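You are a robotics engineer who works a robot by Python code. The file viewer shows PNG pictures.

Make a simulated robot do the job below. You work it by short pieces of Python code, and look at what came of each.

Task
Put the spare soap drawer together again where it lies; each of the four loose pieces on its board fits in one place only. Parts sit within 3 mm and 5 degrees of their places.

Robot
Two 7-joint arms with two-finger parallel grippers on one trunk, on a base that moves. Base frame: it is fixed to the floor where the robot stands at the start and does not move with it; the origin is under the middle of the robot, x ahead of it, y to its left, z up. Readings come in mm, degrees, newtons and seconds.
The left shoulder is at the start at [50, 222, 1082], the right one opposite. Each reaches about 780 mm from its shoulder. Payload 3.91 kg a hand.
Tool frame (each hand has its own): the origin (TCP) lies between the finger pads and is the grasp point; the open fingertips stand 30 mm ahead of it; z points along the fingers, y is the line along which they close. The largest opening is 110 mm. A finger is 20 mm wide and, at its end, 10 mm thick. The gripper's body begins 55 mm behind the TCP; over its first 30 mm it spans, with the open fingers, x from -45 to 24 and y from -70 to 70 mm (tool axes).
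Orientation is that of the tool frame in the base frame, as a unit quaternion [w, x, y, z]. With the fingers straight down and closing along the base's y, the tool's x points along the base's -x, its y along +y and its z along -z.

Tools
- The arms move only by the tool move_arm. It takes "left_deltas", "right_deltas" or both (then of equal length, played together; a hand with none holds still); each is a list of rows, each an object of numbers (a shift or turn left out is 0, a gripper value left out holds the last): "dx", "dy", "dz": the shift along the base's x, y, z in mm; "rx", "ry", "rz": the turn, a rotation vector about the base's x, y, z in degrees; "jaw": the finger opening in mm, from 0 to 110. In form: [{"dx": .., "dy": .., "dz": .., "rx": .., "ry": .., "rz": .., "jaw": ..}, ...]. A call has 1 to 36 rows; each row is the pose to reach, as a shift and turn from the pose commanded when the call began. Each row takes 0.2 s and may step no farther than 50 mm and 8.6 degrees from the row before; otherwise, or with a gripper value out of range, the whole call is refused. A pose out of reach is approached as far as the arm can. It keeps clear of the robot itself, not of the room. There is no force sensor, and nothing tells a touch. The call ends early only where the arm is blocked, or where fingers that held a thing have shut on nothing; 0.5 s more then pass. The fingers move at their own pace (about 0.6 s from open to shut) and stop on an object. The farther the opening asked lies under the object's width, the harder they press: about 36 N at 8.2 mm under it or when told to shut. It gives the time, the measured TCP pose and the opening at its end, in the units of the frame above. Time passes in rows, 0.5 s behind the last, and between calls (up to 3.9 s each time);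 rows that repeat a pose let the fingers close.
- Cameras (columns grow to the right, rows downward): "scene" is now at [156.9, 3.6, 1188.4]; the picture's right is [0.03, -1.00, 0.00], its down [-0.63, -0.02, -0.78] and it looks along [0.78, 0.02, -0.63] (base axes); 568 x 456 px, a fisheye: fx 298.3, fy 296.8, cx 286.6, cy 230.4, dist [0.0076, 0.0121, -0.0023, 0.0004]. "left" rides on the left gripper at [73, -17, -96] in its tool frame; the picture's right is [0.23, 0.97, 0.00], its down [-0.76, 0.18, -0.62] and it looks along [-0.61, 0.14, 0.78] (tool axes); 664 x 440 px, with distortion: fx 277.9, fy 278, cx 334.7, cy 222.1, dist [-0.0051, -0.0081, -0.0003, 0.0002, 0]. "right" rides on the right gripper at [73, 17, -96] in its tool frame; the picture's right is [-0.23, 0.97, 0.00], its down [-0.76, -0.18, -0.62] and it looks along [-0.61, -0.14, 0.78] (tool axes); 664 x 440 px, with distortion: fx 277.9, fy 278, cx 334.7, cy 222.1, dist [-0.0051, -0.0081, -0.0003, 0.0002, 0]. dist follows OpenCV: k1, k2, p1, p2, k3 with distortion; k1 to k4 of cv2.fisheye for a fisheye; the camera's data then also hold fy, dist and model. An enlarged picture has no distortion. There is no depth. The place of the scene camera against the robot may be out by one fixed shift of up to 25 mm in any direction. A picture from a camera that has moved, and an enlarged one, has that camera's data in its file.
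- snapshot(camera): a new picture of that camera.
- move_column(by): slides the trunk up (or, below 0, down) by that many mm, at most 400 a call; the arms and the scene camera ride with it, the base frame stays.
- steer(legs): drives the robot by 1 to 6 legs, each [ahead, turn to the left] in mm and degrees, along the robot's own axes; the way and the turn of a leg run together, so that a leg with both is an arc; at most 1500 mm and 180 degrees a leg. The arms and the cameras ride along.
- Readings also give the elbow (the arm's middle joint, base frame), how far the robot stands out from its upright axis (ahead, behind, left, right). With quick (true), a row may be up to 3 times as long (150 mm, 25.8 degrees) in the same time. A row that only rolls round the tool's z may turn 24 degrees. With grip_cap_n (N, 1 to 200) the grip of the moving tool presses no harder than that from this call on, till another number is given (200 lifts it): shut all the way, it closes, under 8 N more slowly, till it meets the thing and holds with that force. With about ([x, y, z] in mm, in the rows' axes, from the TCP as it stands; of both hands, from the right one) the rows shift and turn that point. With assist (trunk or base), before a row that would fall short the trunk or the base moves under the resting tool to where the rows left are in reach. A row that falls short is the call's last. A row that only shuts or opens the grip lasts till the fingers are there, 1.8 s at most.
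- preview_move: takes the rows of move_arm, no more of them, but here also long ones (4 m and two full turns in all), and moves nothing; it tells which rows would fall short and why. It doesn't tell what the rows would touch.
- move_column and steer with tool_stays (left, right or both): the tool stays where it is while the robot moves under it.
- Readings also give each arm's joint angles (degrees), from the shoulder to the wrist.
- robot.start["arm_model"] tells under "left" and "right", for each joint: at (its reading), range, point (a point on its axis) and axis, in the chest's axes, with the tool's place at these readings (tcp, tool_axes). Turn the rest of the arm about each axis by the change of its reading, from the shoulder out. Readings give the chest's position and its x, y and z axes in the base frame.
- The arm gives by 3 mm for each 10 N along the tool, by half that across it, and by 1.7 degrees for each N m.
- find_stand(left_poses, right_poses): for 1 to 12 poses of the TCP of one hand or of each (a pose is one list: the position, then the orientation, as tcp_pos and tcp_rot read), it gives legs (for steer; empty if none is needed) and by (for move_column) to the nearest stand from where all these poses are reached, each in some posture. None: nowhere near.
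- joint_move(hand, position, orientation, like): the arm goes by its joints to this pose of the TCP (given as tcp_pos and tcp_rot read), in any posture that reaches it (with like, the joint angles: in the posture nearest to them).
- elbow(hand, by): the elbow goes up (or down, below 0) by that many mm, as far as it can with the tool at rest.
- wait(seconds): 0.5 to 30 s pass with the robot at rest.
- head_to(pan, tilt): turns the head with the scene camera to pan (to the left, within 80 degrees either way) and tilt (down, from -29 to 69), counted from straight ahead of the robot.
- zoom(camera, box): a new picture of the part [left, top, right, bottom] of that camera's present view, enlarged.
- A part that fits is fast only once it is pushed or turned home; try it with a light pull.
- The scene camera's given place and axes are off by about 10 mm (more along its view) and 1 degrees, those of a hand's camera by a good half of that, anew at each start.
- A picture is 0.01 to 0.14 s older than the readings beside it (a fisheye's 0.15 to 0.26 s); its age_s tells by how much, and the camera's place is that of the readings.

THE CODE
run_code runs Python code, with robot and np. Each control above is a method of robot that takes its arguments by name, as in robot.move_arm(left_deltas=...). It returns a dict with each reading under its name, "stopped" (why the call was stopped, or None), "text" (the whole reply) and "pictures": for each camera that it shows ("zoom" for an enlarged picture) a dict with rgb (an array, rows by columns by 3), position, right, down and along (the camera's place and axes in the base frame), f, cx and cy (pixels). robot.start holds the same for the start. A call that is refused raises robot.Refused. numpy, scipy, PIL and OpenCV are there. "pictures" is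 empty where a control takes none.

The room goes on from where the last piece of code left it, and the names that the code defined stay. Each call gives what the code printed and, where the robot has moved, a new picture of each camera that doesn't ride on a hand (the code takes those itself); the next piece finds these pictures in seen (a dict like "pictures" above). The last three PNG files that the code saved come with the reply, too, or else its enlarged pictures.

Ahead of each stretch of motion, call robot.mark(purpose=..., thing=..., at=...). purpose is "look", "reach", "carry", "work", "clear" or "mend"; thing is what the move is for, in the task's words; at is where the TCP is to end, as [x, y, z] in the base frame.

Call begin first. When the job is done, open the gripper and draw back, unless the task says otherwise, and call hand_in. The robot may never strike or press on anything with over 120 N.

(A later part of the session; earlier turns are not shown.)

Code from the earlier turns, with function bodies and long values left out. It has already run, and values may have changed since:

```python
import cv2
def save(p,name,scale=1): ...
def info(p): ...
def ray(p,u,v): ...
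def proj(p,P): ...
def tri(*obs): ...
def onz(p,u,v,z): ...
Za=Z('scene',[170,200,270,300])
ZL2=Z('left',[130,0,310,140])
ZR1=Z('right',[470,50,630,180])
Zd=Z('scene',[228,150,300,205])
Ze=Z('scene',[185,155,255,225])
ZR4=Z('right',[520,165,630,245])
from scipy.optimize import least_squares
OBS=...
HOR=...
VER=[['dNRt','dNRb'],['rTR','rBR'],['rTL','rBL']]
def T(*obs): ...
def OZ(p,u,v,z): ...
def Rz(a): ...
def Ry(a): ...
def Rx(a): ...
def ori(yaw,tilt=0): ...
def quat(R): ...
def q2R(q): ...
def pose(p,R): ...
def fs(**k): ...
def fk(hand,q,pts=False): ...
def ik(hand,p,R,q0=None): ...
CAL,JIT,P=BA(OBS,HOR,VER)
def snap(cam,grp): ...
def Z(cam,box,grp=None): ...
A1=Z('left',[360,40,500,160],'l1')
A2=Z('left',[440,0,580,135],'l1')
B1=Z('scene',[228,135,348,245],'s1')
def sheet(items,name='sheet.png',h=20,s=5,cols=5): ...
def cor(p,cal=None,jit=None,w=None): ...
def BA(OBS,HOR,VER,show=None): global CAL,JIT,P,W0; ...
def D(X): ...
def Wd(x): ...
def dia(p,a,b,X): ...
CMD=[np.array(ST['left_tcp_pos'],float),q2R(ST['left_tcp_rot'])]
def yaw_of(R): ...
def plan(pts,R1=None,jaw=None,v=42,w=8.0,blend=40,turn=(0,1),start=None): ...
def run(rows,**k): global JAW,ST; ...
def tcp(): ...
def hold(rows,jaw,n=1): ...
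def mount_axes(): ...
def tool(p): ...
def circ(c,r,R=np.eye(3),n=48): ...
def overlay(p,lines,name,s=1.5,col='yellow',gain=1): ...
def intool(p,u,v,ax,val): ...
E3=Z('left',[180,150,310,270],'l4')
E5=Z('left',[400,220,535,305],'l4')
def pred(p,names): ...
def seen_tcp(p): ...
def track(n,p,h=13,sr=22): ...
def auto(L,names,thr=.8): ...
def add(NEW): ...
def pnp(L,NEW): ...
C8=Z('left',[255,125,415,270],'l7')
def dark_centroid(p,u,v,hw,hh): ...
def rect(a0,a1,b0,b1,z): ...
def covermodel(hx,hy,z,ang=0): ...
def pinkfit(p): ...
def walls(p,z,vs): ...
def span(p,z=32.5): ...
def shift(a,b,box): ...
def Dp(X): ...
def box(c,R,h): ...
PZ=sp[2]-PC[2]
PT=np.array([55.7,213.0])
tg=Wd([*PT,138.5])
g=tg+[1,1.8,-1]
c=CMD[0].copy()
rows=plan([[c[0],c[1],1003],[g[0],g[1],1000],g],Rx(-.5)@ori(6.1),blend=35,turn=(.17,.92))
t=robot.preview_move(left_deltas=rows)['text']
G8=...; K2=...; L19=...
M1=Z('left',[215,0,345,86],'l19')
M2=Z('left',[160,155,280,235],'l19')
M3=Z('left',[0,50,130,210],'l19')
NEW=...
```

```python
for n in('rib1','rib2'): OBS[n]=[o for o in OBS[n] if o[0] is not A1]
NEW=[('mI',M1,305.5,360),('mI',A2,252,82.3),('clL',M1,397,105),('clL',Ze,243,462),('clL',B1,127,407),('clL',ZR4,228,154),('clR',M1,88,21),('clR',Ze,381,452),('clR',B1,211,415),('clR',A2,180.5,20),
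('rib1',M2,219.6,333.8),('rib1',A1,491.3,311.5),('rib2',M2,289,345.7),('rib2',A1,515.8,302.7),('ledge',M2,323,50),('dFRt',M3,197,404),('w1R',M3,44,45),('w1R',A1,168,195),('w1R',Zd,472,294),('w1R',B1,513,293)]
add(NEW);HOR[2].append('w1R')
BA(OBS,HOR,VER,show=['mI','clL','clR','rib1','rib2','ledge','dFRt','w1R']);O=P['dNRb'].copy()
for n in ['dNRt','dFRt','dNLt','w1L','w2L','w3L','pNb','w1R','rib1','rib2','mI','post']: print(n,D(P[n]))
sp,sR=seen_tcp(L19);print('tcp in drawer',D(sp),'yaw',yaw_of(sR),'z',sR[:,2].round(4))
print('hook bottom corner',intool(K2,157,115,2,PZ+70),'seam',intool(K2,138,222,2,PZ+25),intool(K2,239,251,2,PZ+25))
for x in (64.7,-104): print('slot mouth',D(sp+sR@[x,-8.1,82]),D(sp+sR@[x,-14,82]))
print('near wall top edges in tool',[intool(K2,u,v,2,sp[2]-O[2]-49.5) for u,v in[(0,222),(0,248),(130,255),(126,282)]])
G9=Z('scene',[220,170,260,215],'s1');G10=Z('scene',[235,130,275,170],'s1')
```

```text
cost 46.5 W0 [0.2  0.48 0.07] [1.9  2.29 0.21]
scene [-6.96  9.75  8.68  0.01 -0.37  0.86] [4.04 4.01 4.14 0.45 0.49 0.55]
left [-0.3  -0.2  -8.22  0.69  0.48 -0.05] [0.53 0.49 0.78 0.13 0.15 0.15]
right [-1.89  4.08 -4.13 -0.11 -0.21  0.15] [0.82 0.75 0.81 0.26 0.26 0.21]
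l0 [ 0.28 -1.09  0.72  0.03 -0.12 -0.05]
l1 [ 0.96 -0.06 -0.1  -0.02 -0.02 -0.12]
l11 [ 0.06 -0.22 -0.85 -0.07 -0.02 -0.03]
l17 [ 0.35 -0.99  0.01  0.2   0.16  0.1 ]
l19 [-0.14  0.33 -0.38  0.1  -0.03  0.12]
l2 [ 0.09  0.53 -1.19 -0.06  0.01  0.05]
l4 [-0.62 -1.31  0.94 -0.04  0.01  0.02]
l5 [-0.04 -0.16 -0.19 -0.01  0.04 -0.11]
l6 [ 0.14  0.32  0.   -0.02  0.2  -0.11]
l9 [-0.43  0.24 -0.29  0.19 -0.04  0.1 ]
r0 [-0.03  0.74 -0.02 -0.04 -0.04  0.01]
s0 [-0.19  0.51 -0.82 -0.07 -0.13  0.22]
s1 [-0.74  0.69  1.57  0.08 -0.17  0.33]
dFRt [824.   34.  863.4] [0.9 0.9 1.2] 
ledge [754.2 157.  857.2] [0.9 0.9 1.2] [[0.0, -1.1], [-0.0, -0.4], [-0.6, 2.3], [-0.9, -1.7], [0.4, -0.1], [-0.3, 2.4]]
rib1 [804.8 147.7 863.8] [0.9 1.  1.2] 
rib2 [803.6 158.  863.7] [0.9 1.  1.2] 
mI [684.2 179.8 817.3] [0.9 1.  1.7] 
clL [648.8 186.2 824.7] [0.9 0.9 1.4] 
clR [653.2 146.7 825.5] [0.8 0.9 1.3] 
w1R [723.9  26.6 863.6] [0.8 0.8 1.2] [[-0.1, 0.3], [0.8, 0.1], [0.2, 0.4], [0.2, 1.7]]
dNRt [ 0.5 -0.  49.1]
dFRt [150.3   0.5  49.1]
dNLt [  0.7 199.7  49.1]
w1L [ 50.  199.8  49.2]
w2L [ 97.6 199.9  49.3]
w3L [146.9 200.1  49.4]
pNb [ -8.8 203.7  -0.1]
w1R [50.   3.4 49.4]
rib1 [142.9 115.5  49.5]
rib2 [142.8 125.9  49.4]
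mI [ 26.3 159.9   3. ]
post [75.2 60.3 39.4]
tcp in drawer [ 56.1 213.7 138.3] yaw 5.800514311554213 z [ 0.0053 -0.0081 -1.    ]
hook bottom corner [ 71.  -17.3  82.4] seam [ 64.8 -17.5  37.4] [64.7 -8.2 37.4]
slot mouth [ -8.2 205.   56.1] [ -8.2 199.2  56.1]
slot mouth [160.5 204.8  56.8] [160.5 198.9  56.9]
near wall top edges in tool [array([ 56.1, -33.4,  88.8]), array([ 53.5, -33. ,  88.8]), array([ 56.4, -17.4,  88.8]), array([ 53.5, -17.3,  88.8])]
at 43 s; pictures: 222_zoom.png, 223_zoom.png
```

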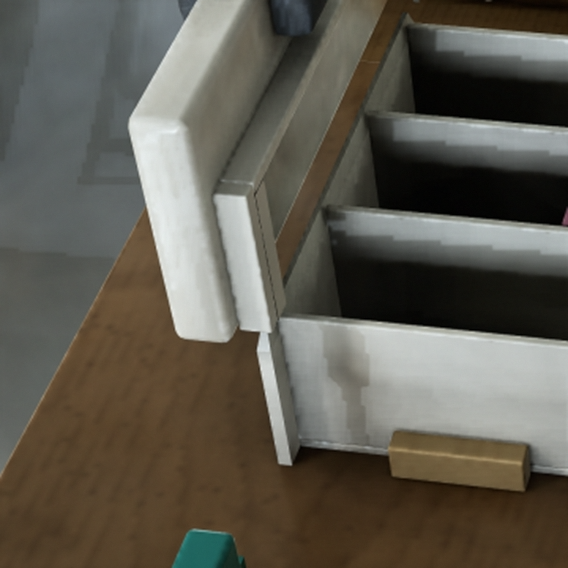

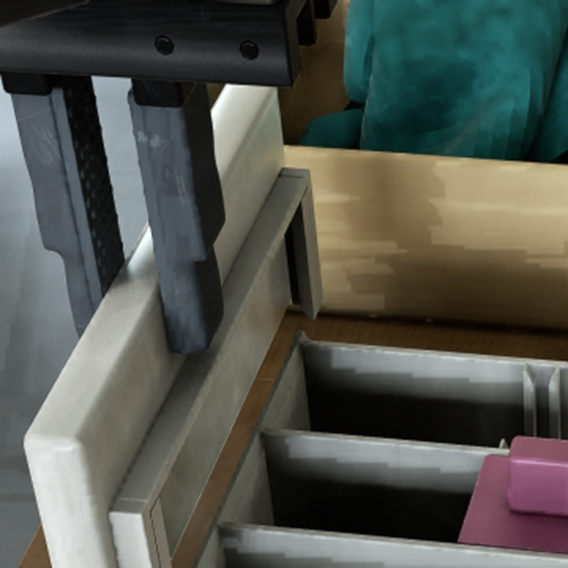

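```python
G8['grp']='sx'
ob=[(n,G8,(u+.5)/1.5-.5,(v+.5)/1.5-.5) for n,u,v in[('w3L',419,341),('w2L',380,426),('w1L',336,516),('dNLt',295,620),('pNb',293,761),('clL',401,747),('clR',529,759)]]
s=least_squares(lambda j:np.concatenate([(j-JIT['s1'])/[1.5,1.5,1.5,.2,.2,.2]]+[proj(cor(p,jit={'sx':j}),P[n])[0]-[u,v] for n,p,u,v in ob]),JIT['s1']);JIT['sx']=s.x;print(s.fun[6:].round(1))
def ontool(p,u,v,ax,val):
    o,d=ray(cor(p),u,v);o=sR.T@(o-sp);d=sR.T@d;return (o+d*(val-o[ax])/d[ax]).round(1)
for nm,u,v,z in[('far top',426,175,PZ+25),('near top',265,503,PZ+25),('near bot',288,634,PZ+70),('far lip bot',428,317,PZ+70),('far bot',437,303,PZ+70)]: print(nm,ontool(G8,u/1.5,v/1.5,2,z))
Lm=box(sp+sR@[-19.5,0,PZ+35],sR,np.array([97.7,8,35]))
for x in (67.8,-106.8): Lm+=[(l,'red') for l in box(sp+sR@[x,-12.7,PZ+47.5],sR,np.array([3.1,4.7,22.5]))]
overlay(cor(G8),Lm,'o1.png',s=2)
```

```text
[-1.2 -0.  -0.2 -0.3  2.5 -0.2 -0.7 -0.5  1.2  0.2 -1.3  0.4 -0.3  0.4]
far top [-106.9  -17.2   37.4]
near top [ 68.4 -17.2  37.4]
near bot [ 69.8 -17.   82.4]
far lip bot [-94.3 -16.4  82.4]
far bot [-103.1  -17.3   82.4]
at 43 s; pictures: o1.png
```

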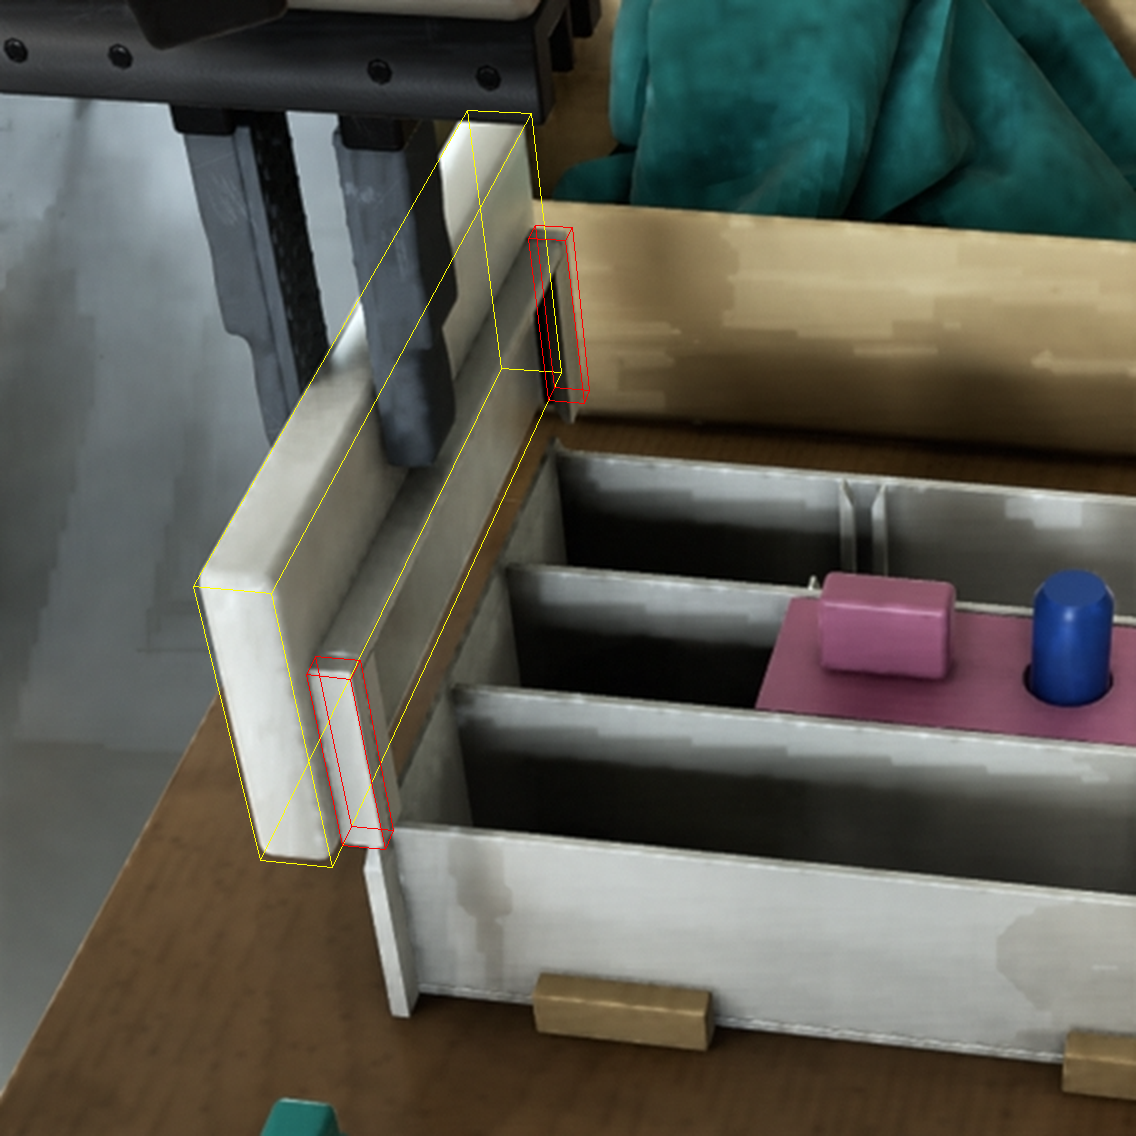

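```python
dR=Rz(.25)@Rx(.45)@Ry(.2);mt=np.array([64.7,-8.1,82])
want=Wd([-9.3,204.6,56.1]);dp=want-dR@sR@mt-sp;print(dp.round(2))
c=CMD[0]+dp
run(plan([c-[0,0,2],c-[0,0,15]],dR@CMD[1],v=6,blend=1.5,turn=(0,.2)))
L20=snap('left','l20');sp,sR=pnp(L20,auto(L20,['clL','clR','rib1','rib2','dFRt','ledge']))
for x in (64.7,-104): print('slot mouth',D(sp+sR@[x,-8.1,82]))
K3=Z('left',[300,0,435,90],'l20');save(K3,'k1.png')
G11=Z('scene',[205,115,315,230],'s1');save(G11,'g1.png',1.5)
```

```text
[-0.82 -0.93 -0.08]
t 44.0 stopped None tcp [707.9 234.7 938.2] yaw 6.3 err [-0.2 -1.8  1.4] [ 0.06 -0.43 -0.05] w 15.3 q [96.2, 83.5, -105.0, 86.7, -89.0, 80.9, -141.3] chest [113.8, -29.9, 1171.5]
clL 0.98 [-6.   7.9]; rib1 0.97 [-4.   4.1]; rib2 0.95 [-3.7  4.4]; dFRt 0.97 [-2.9  5.6]; ledge 0.95 [-4.8  2.1]; 
seen tcp [708.3 235.1 938.7] yaw 6.19 z axis [-0.0032 -0.0011 -1.    ] res 1.5 drawer frame [ 55.9 212.5 124.5]
slot mouth [ -9.  204.   42.7]
slot mouth [159.7 204.8  42.1]
at 44 s; pictures: scene, s1.png, k1.png, g1.png
```

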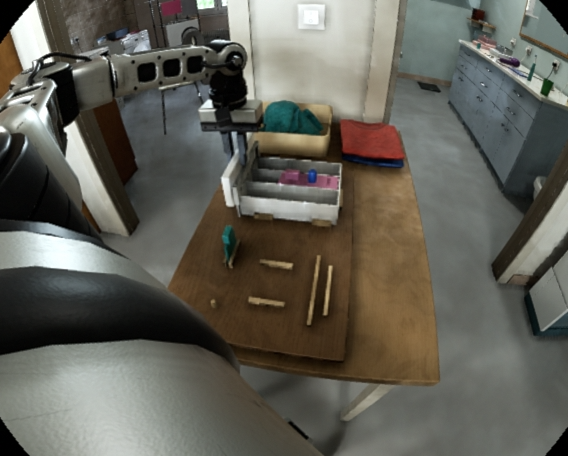

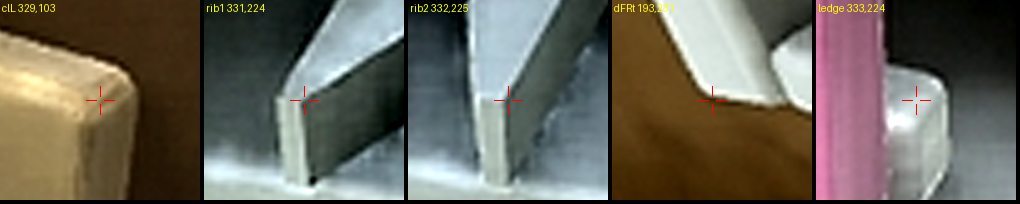

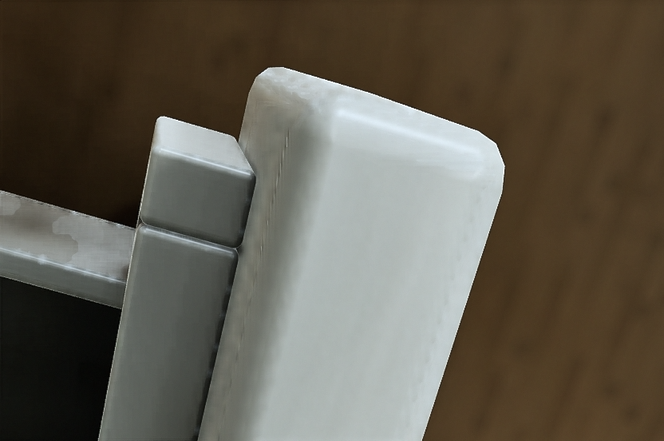

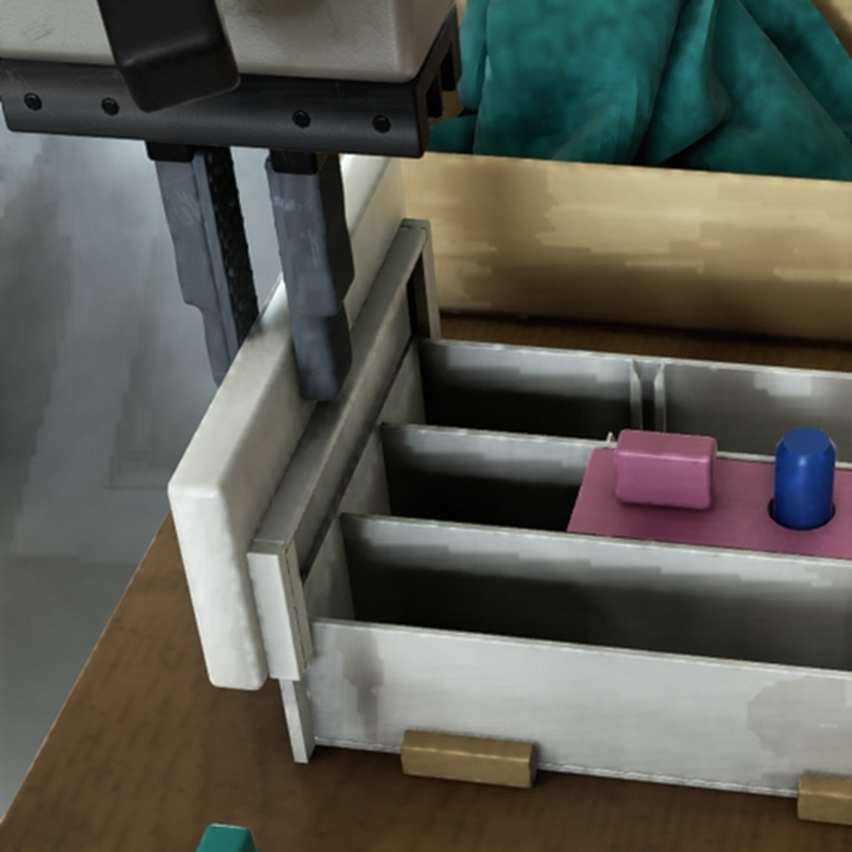

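```python
run(plan([CMD[0]-[0,0,34]],Rz(-.1)@CMD[1],v=9))
L21=snap('left','l21');sp,sR=pnp(L21,auto(L21,['clL','rib1','rib2','dFRt','ledge']))
for x in (64.7,-104): print('slot mouth',D(sp+sR@[x,-8.1,82]))
K4=Z('left',[300,0,435,90],'l21');save(K4,'k1.png')
G12=Z('scene',[205,125,315,240],'s1');save(G12,'g1.png',1.5)
```

```text
t 45.4 stopped None tcp [707.  234.7 905.4] yaw 6.3 err [-1.1 -1.8  2.6] [-0.05 -0.55  0.05] w 15.3 q [92.0, 82.2, -106.6, 85.2, -88.6, 75.2, -141.7] chest [113.4, -30.0, 1171.6]
clL 0.95 [ 4.3 11.1]; rib1 0.93 [7.5 5.9]; rib2 0.9 [8.9 3.9]; ledge 0.78 [16. 22.]; 
seen tcp [707.5 234.9 907.1] yaw 6.28 z axis [ 0.0023  0.0016 -1.    ] res 0.9 drawer frame [ 55.1 212.3  92.9]
slot mouth [ -9.3 203.9  10.7]
slot mouth [159.4 205.   11.1]
at 45 s; pictures: scene, s1.png, k1.png, g1.png
```

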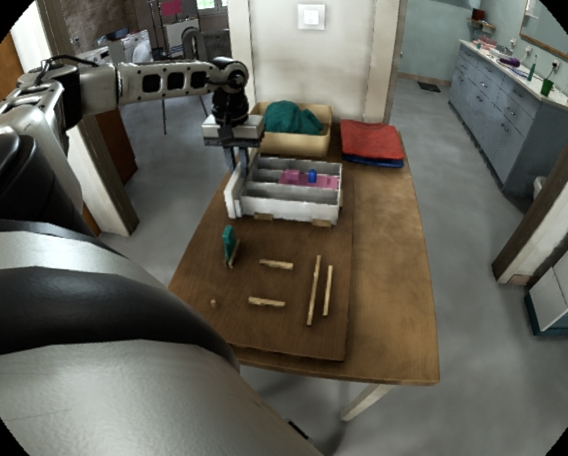

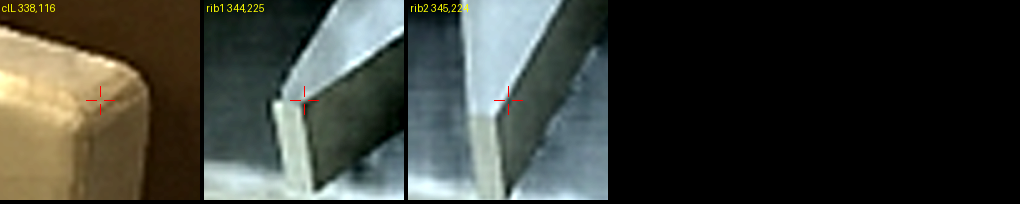

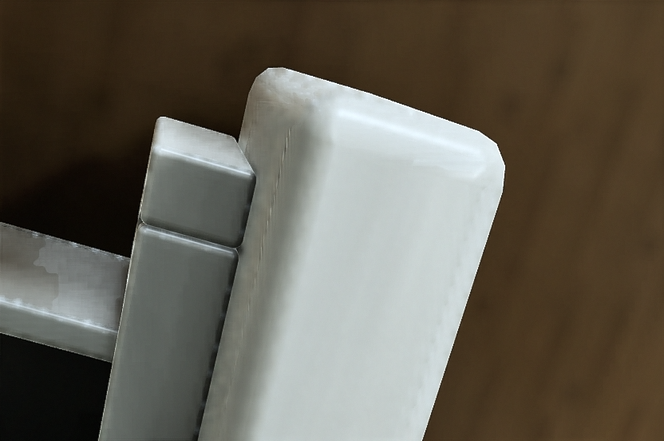

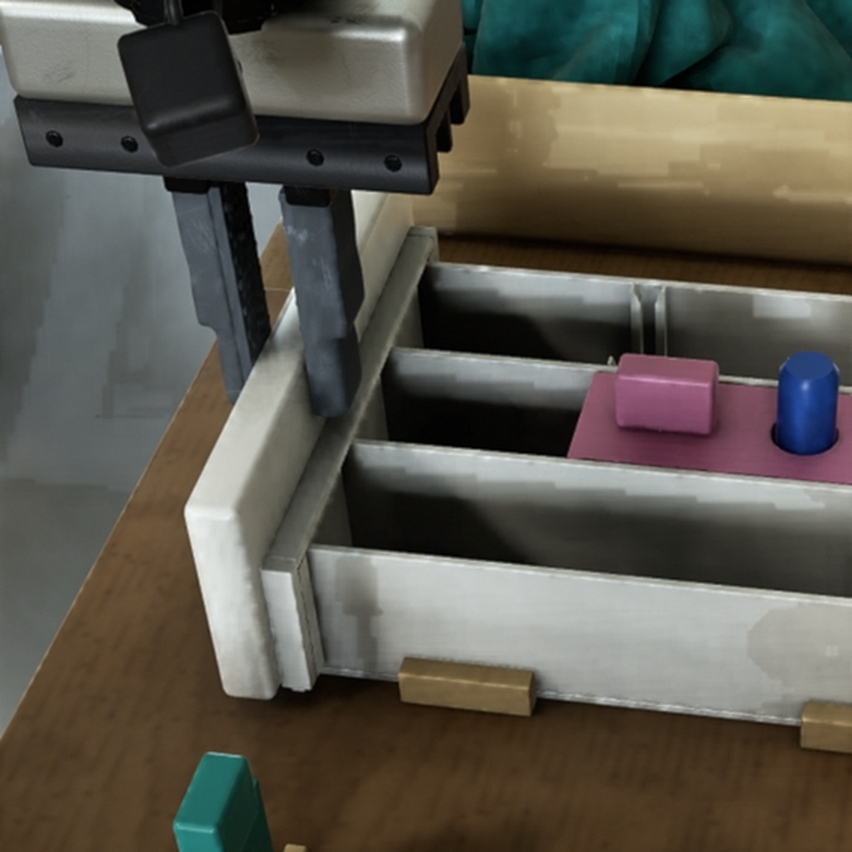

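```python
def flow(a,b):
    A=cv2.cvtColor(a['rgb'],cv2.COLOR_RGB2GRAY);B=cv2.cvtColor(b['rgb'],cv2.COLOR_RGB2GRAY);return A,B
def rise(a,b,names):
    A,B=flow(a,b);uv=np.array([proj(cor(a),X)[0] for X in names],'f4')
    n,stt,e=cv2.calcOpticalFlowPyrLK(A,B,uv[:,None],None,winSize=(15,15),maxLevel=2);n=n[:,0];c=cor(a)
    s=least_squares(lambda d:(proj(c,np.array(names)-d)-n).ravel(),np.zeros(3),loss='soft_l1',f_scale=.3);return s.x.round(2),np.abs(s.fun).max().round(2)
LM=[P['clL'],P['clR'],P['rib1'],P['rib2'],Wd([53,130,48.8]),Wd([97,130,48.8]),Wd([75,25,48.8])]
robot.mark(purpose='work',thing='white front panel: press home and try with a light pull',at=[707,235,905])
run([{'dz':-4},{'dz':-8}])
L22=snap('left','l22');print('pressed',rise(L21,L22,LM))
G13=Z('scene',[205,125,315,240],'s1');save(G13,'g1.png',1.5)
run([{'dz':4},{'dz':9},{'dz':12}])
L23=snap('left','l23');print('pulled',rise(L21,L23,LM));save(L23,'l23.png',1.5)
```

```text
t 46.1 stopped None tcp [707.  234.9 905.4] yaw 6.31 err [-1.1 -1.6 10.6] [-0.16 -0.56  0.06] w 15.3 q [91.6, 82.0, -106.4, 84.6, -88.2, 74.9, -142.2] chest [111.0, -30.6, 1172.2]
pressed (array([ 0.03, -0.06,  0.21]), np.float64(0.46))
t 46.9 stopped None tcp [708.6 234.6 908.6] yaw 6.31 err [ 0.5 -1.9  1.8] [ 0.06 -0.43  0.06] w 15.3 q [91.9, 82.4, -106.0, 85.4, -88.7, 75.7, -141.5] chest [113.0, -29.3, 1171.1]
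pulled (array([-0.04, -0.02,  0.18]), np.float64(0.23))
at 47 s; pictures: scene, g1.png, l23.png
```

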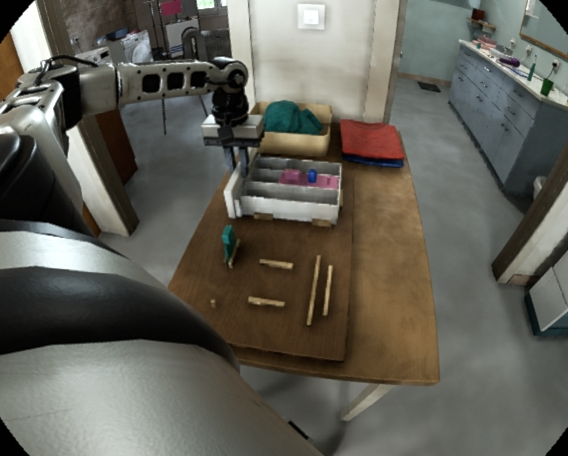

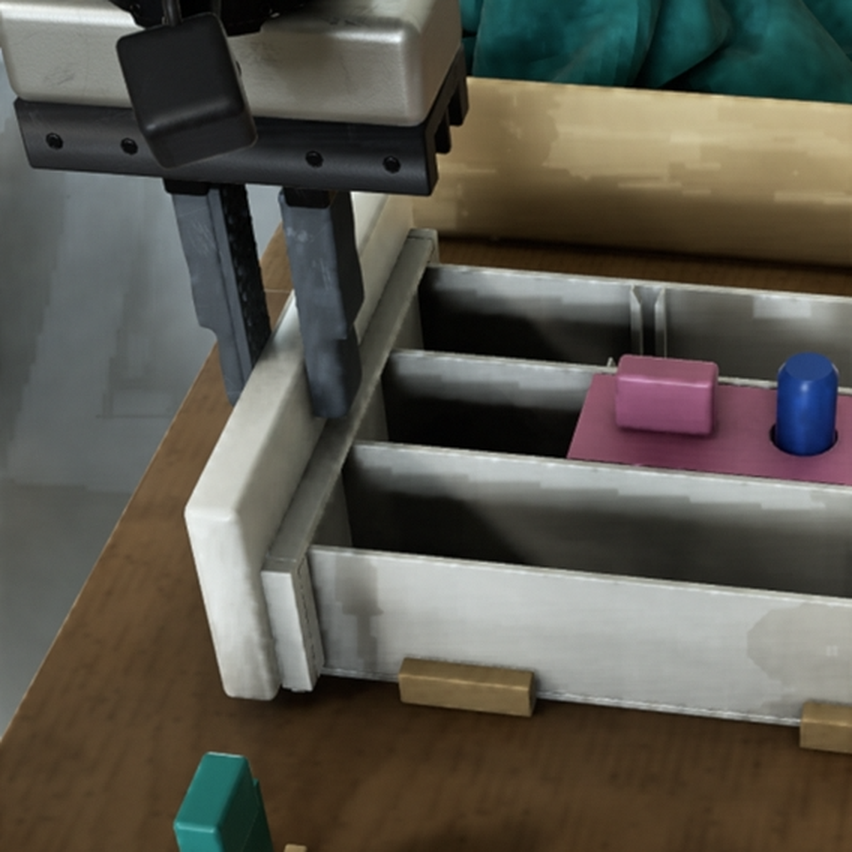

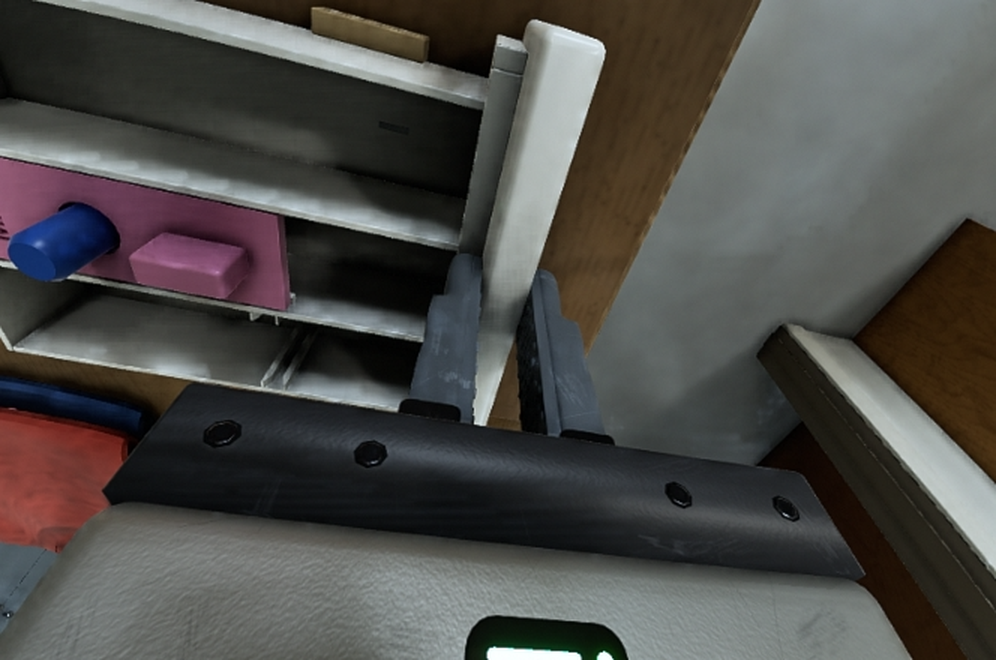

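```python
TK=P['teal'].copy();print(TK)
robot.mark(purpose='clear',thing='white front panel',at=[708,235,950])
run([{'jaw':36.,'dz':-1.5}])
c=CMD[0].copy();g=np.array([TK[0]+.7,TK[1]+1.6,923.5])
rows=plan([[c[0],c[1],957],[g[0],g[1],950],g],blend=25)
t=robot.preview_move(left_deltas=rows)['text'];print(len(rows),t)
if t.startswith('every row'):
    robot.mark(purpose='reach',thing='teal divider (loose piece)',at=[float(TK[0]),float(TK[1]),896])
    run(rows)
    L24=snap('left','l24');save(L24,'l24.png',1.5)
    N1=Z('left',[245,105,425,235],'l24');save(N1,'n1.png',1.5)
```

```text
[545.62466225 190.06405577 880.36609474]
t 47.7 stopped None tcp [707.3 234.6 907.5] yaw 6.07 err [-0.8 -1.9  2.2] [-0.05 -0.44 -0.18] w 36.1 q [91.7, 82.3, -106.1, 85.2, -88.7, 75.4, -141.9] chest [112.8, -29.3, 1171.3]
8 every row is in reach
t 49.8 stopped None tcp [545.8 189.6 925.4] yaw 6.07 err [-0.5 -2.1  1.9] [ 0.07 -0.54 -0.18] w 36.1 q [100.0, 102.1, -111.2, 128.6, -99.0, 82.3, -117.2] chest [112.8, -29.3, 1171.5]
at 50 s; pictures: scene, l24.png, n1.png
```

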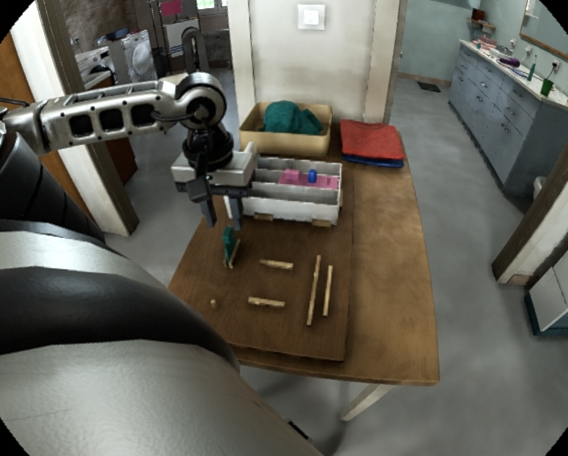

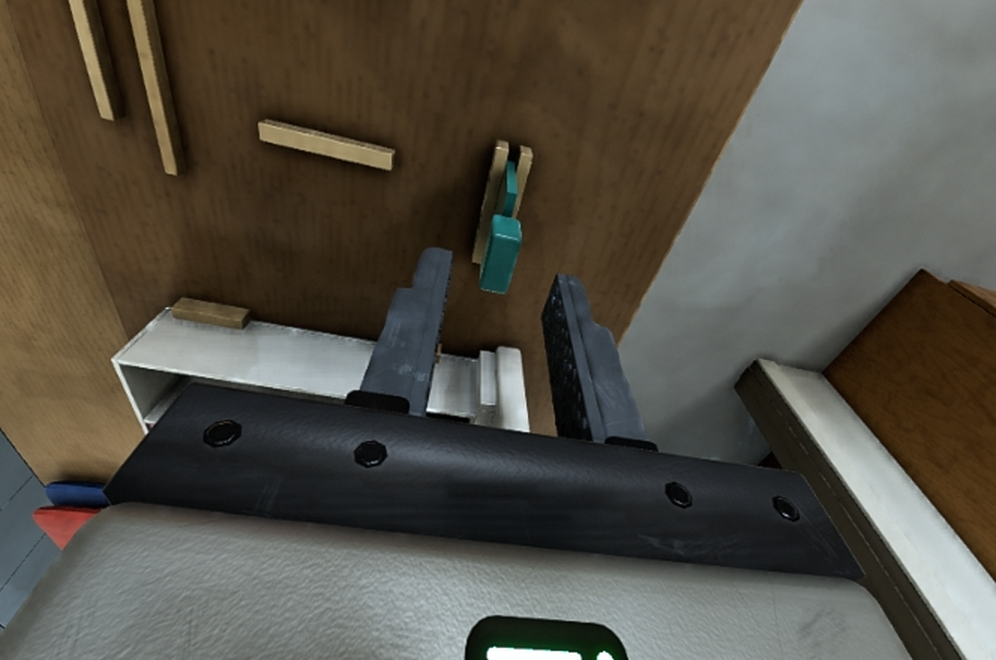

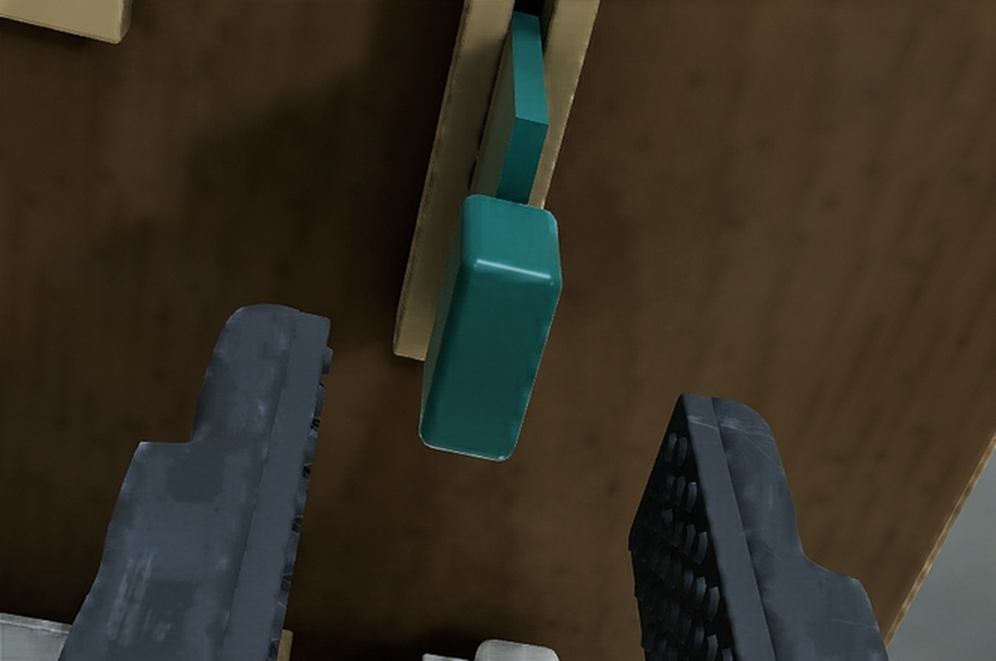

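```python
NEW=auto(L24,['lrF','srF','dNRt','dNRb']);add(NEW)
OBS['vNL']=[(Za,138,213),(ZR1,490,279),(ZL2,455,296),(N1,365.3,82.2),(E5,320,325.5)]
OBS['vNR']=[(Za,150,213),(ZR1,480,282),(ZL2,444,296),(N1,343.5,77.6),(E5,329,315)]
OBS['vFR']=[(ZR1,458,376),(ZL2,448,419),(E5,147,286)]
OBS['vFL']=[(ZR1,467,371),(ZL2,458,420),(E5,139.5,296.5)]
HOR.append(['vNL','vNR','vFR','vFL'])
sheet(NEW+[(n,*o) for n in('vNL','vNR','vFR','vFL') for o in OBS[n]],'s1.png')
BA(OBS,HOR,VER,show=['vNL','vNR','vFR','vFL','teal']);O=P['dNRb'].copy()
for n in('vNL','vNR','vFR','vFL','teal','w2L','w3L','rib1','rib2'): print(n,D(P[n]))
sp,sR=seen_tcp(L24);print(sp.round(1),D(sp),yaw_of(sR),sR[:,2].round(4))
print('bottom',D(OZ(N1,342,7,O[2])),D(OZ(N1,359,11,O[2])))
```

```text
lrF 0.99 [ 9.8 17. ]; srF 0.98 [11.1 18.9]; dNRt 0.94 [10.6 11. ]; dNRb 0.63 [16.5 13.1]; 
cost 55.5 W0 [0.65 0.86 0.04] [1.82 2.24 0.21]
scene [-7.21  9.72  8.79  0.01 -0.35  0.86] [4.03 3.99 4.17 0.45 0.48 0.55]
left [-0.3  -0.22 -8.33  0.68  0.46 -0.02] [0.52 0.49 0.77 0.12 0.15 0.15]
right [-1.83  4.03 -4.14 -0.12 -0.23  0.15] [0.82 0.75 0.81 0.26 0.26 0.21]
l0 [ 0.13 -0.93  0.94  0.07 -0.11 -0.08]
l1 [ 1.06 -0.06  0.03 -0.03 -0.02 -0.12]
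l11 [-0.11 -0.18 -0.86 -0.08 -0.02 -0.04]
l17 [ 0.37 -0.97  0.11  0.18  0.15  0.12]
l19 [-0.23  0.54 -0.21  0.09 -0.03  0.12]
l2 [ 0.13  0.82 -0.99 -0.06  0.02  0.04]
l24 [-0.23 -1.36 -1.1   0.07 -0.07  0.07]
l4 [-0.78 -1.4   0.89 -0.08  0.01  0.02]
l5 [-0.18 -0.15 -0.19 -0.02  0.04 -0.12]
l6 [-0.02  0.36  0.   -0.02  0.2  -0.12]
l9 [-0.5   0.21 -0.49  0.22 -0.02  0.09]
r0 [ 0.09  0.54 -0.07 -0.04 -0.03  0.01]
s0 [-0.2   0.76 -0.98 -0.06 -0.12  0.2 ]
s1 [-0.76  0.44  1.77  0.07 -0.16  0.35]
teal [545.9 190.1 880.6] [0.9 0.9 1.2] 
vNL [523.7 189.7 861.5] [0.9 0.9 1.2] [[-0.7, 2.7], [0.1, -0.4], [-1.2, 2.3], [-0.3, 0.1], [0.1, 0.2]]
vNR [524.2 185.9 861.6] [0.9 0.9 1.2] [[-0.1, 1.7], [-0.4, -0.3], [-1.1, 0.9], [0.2, -0.0], [-0.3, 0.4]]
vFR [568.9 190.7 861.5] [0.9 0.9 1.2] [[-1.7, -0.3], [0.3, 0.0], [-0.1, 0.5]]
vFL [568.4 194.6 861.3] [0.9 0.9 1.2] 
vNL [-132.5  186.2   47. ]
vNR [-132.5  182.3   47.1]
vFR [-87.5 182.5  47. ]
vFL [-87.6 186.4  46.9]
teal [-110.4  184.3   66.1]
w2L [ 97.6 199.8  49.3]
w3L [147.  199.9  49.4]
rib1 [142.9 115.4  49.5]
rib2 [142.8 125.8  49.4]
[546.3 190.3 925.4] [-110.   184.4  110.9] 6.089918202806293 [ 0.0032 -0.0017 -0.9999]
bottom [-131.5  182.9    0. ] [-131.5  186.7    0. ]
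at 50 s; pictures: s1.png
```

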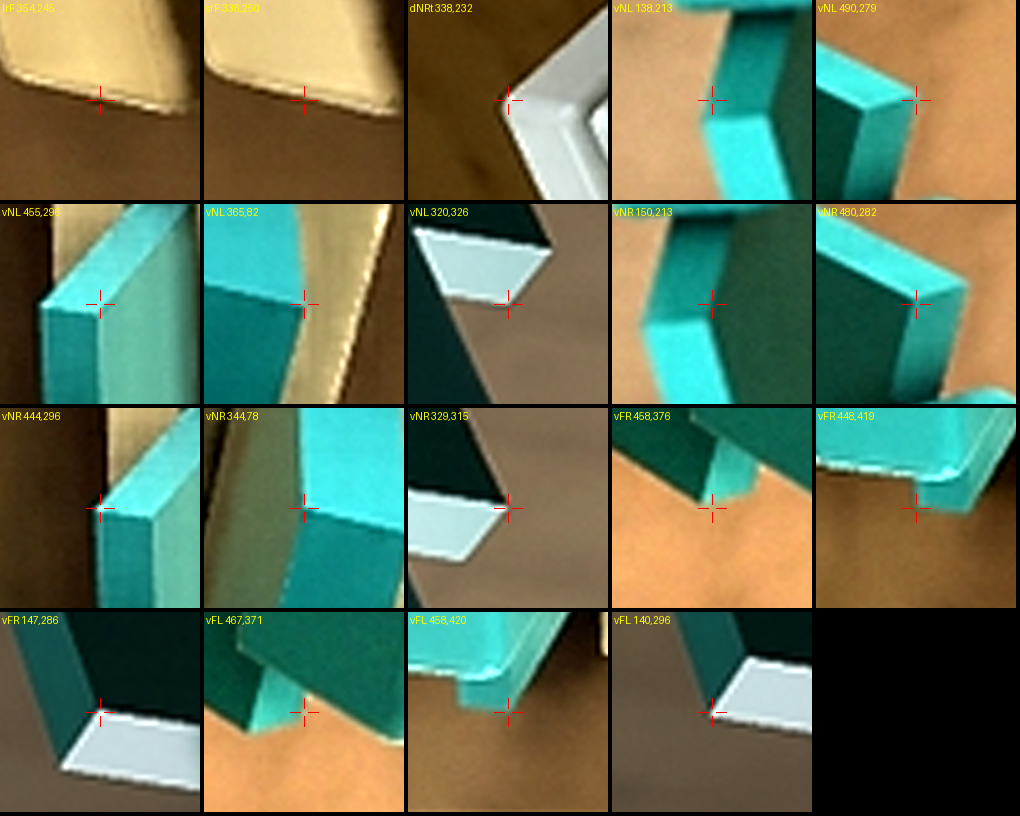

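```python
run(hold(plan([CMD[0]-[0,0,30]],v=18),0))
L25=snap('left','l25');N2=Z('left',[255,125,415,270],'l25')
sp,sR=pnp(L25,auto(L25,['lrF','srF','dNRt']));VR=sR.copy()
save(N2,'n1.png',1.5);save(L25,'l25.png',1.5)
print([(sR.T@(P[n]-sp)).round(1) for n in('vNL','vNR','vFR')])
```

```text
t 51.4 stopped None tcp [545.4 190.8 895.3] yaw 6.07 err [-0.9 -0.9  1.8] [ 0.06 -0.43 -0.18] w 10.7 q [96.4, 100.4, -114.8, 126.9, -102.5, 75.8, -116.3] chest [112.8, -29.3, 1171.5]
lrF 0.99 [4.7 8.1]; srF 0.99 [5.8 9. ]; dNRt 0.99 [3.1 6. ]; 
seen tcp [545.6 190.1 895.2] yaw 6.25 z axis [ 0.0035 -0.0003 -1.    ] res 0.1 drawer frame [-110.8  184.3   80.8]
[array([21.9,  2.1, 33.7]), array([21.9, -1.8, 33.6]), array([-23.2,  -1.9,  33.8])]
at 51 s; pictures: scene, s1.png, n1.png, l25.png
```

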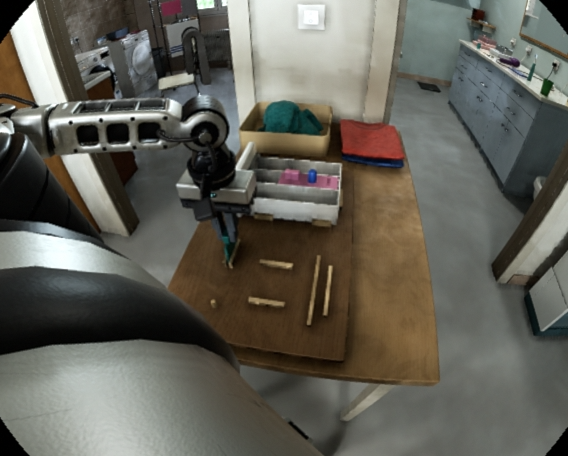

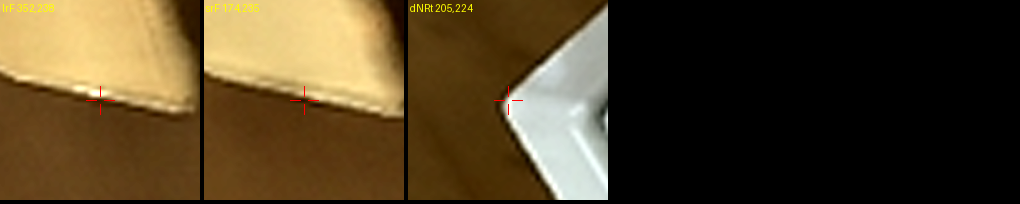

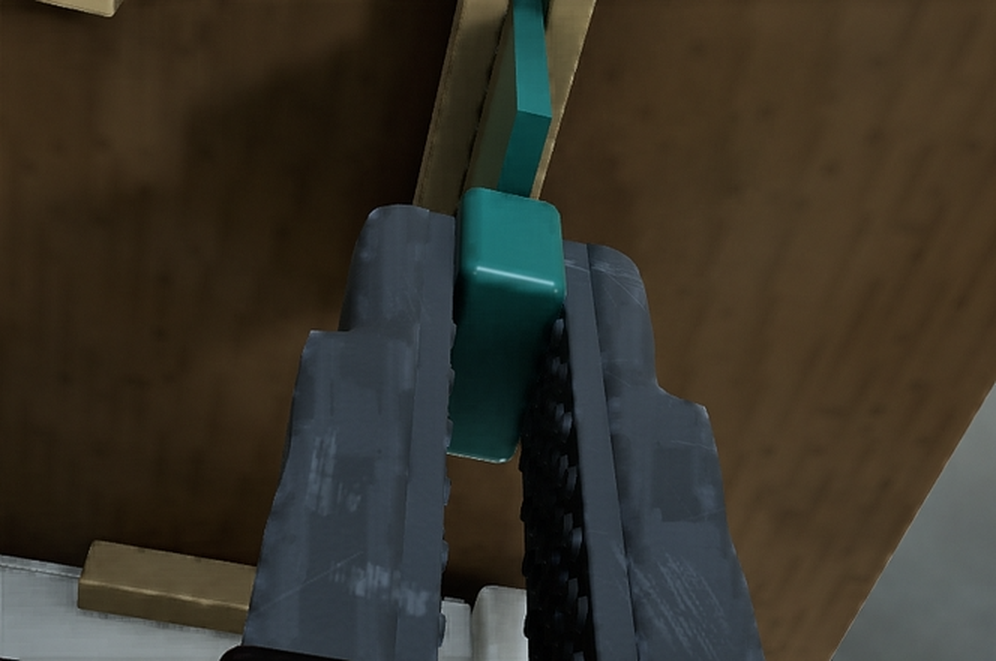

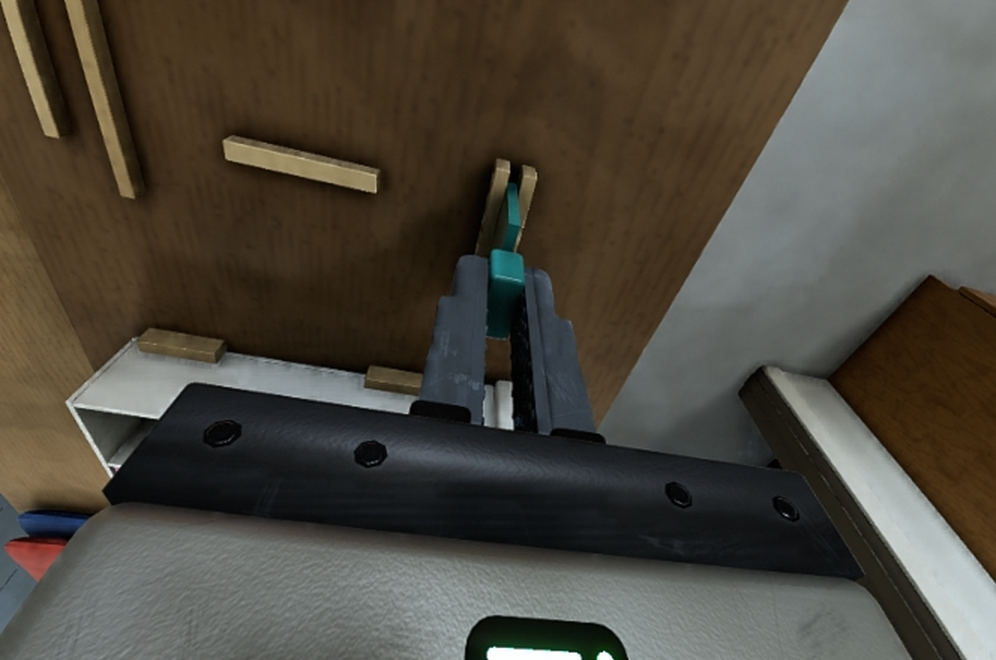

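```python
N3=Z('left',[280,105,400,185],'l25');save(N3,'n3.png')
print('top corners',intool(N2,345.2,73.2,2,33.7),intool(N2,367.2,77.8,2,33.7))
tg=Wd([123.6-.6,120.05,136]);g=tg+[.6,1.6,-1.8]
robot.mark(purpose='carry',thing='teal divider into its slot',at=[float(tg[0]),float(tg[1]),898])
c=CMD[0].copy()
rows=plan([[c[0],c[1],985],[g[0],g[1],988],g],Rz(-.1)@CMD[1],blend=30)
t=robot.preview_move(left_deltas=rows)['text'];print(len(rows),t)
if t.startswith('every row'):
    run(rows)
    L26=snap('left','l26');save(L26,'l26.png',1.5)
    N4=Z('left',[280,105,400,185],'l26');save(N4,'n4.png',1.5)
```

```text
top corners [22.2 -1.8 33.7] [22.2  2.1 33.7]
11 every row is in reach
t 54.1 stopped None tcp [784.4 149.1 948.8] yaw 6.07 err [-0.9 -2.7  0.1] [-0.05 -0.55 -0.08] w 10.7 q [94.5, 61.0, -104.5, 63.6, -83.4, 81.3, -142.8] chest [112.1, -30.2, 1170.6]
at 54 s; pictures: scene, n3.png, l26.png, n4.png
```

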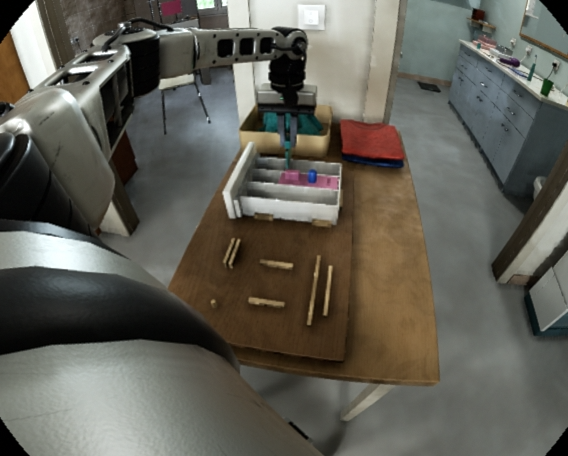

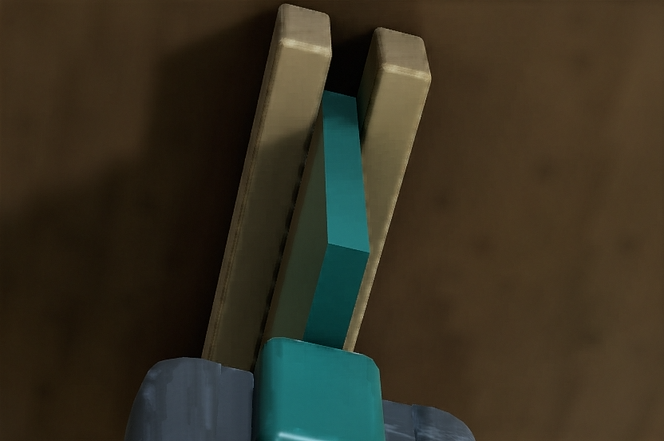

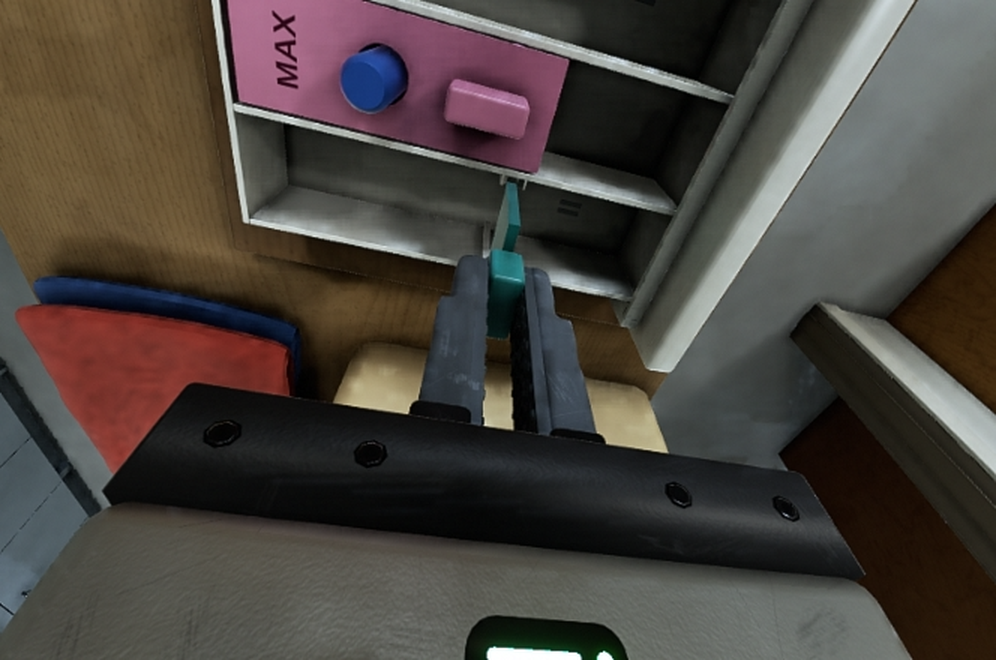

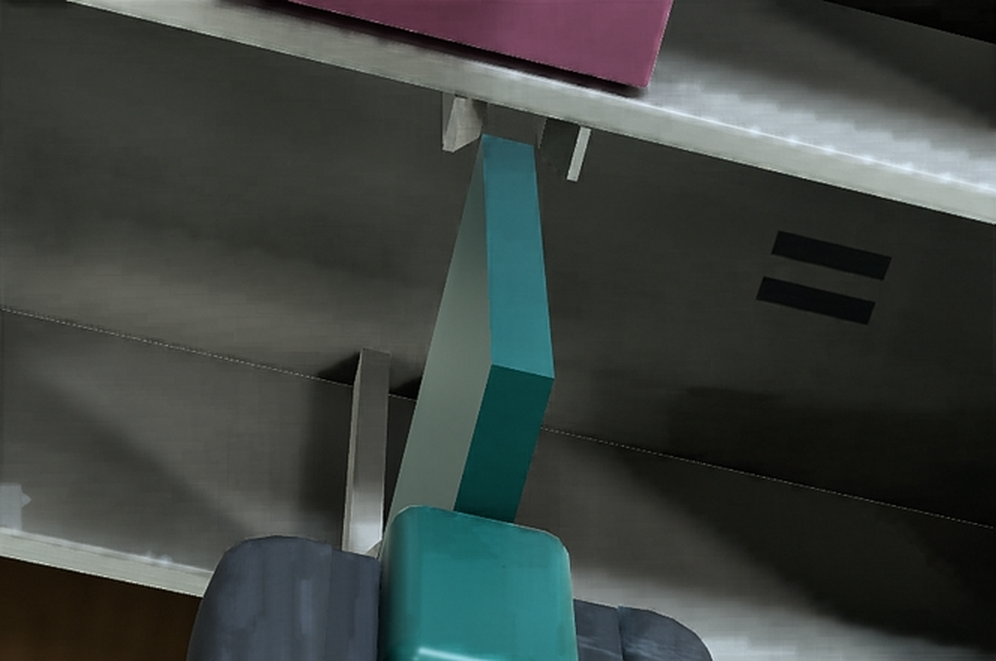

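```python
P['m1']=T((E3,322.5,187),(A1,551,202),(A2,263,313),(C8,77,349))[0]
OBS['nr1']=[(M2,194,123),(E3,370,160.5),(A1,479.5,223)];OBS['nr2']=[(M2,279,139),(E3,368.5,199),(A1,509.5,212)]
for n in('nr1','nr2'): P[n],e=T(*OBS[n]);print(n,D(P[n]),e)
f=lambda u,v:((u+.5)/1.5-.5,(v+.5)/1.5-.5)
NEW=auto(L26,['dFRt'])+[('m1',N4,*f(816,300.5)),('nr1',N4,*f(444,150)),('nr2',N4,*f(577,181))]
sheet(NEW+[(n,*o) for n in('nr1','nr2') for o in OBS[n]],'s1.png')
sp,sR=pnp(L26,NEW);wz=sp[2]-O[2]-49.6;print('wall top in tool z',wz)
print('divider bottom',intool(N4,*f(483,135),2,80.7),intool(N4,*f(533,145),2,80.7),'top',intool(N4,*f(492,365),2,33.7))
print('wall inner edge at ribs',intool(N4,*f(443,92),2,wz),intool(N4,*f(591,127),2,wz),'rib tips',intool(N4,*f(444,150),2,wz),intool(N4,*f(577,181),2,wz))
print('far wall outer',intool(N4,*f(0,557),2,wz),intool(N4,*f(200,597),2,wz),'inner',intool(N4,*f(0,529),2,wz),intool(N4,*f(205,569),2,wz))
for x in(22.2,-22.8): print('bottom corner in drawer',D(sp+sR@[x,.1,80.7]))
G14=Z('scene',[265,125,320,180],'s1');save(G14,'g1.png')
```

```text
nr1 [104.7 114.4  50.1] [0.1, 0.2, 0.3]
nr2 [104.7 125.7  49.8] [0.2, 0.3, 0.3]
dFRt 0.97 [-0.8  8.6]; 
seen tcp [784.6 148.7 949.1] yaw 5.96 z axis [ 0.0011 -0.0031 -1.    ] res 1.1 drawer frame [122.7 118.6 134.7]
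wall top in tool z 85.06284793649812
divider bottom [21.2 -1.4 80.7] [21.3  2.6 80.7] top [22.1 -1.8 33.7]
wall inner edge at ribs [22.4 -4.9 85.1] [22.4  7.3 85.1] rib tips [17.9 -3.8 85.1] [18.   7.4 85.1]
far wall outer [-26.9 -34.6  85.1] [-26.8 -16.3  85.1] inner [-24.1 -34.9  85.1] [-23.9 -16.3  85.1]
bottom corner in drawer [100.6 118.4  53.9]
bottom corner in drawer [145.6 118.4  54. ]
at 54 s; pictures: s1.png, g1.png
```

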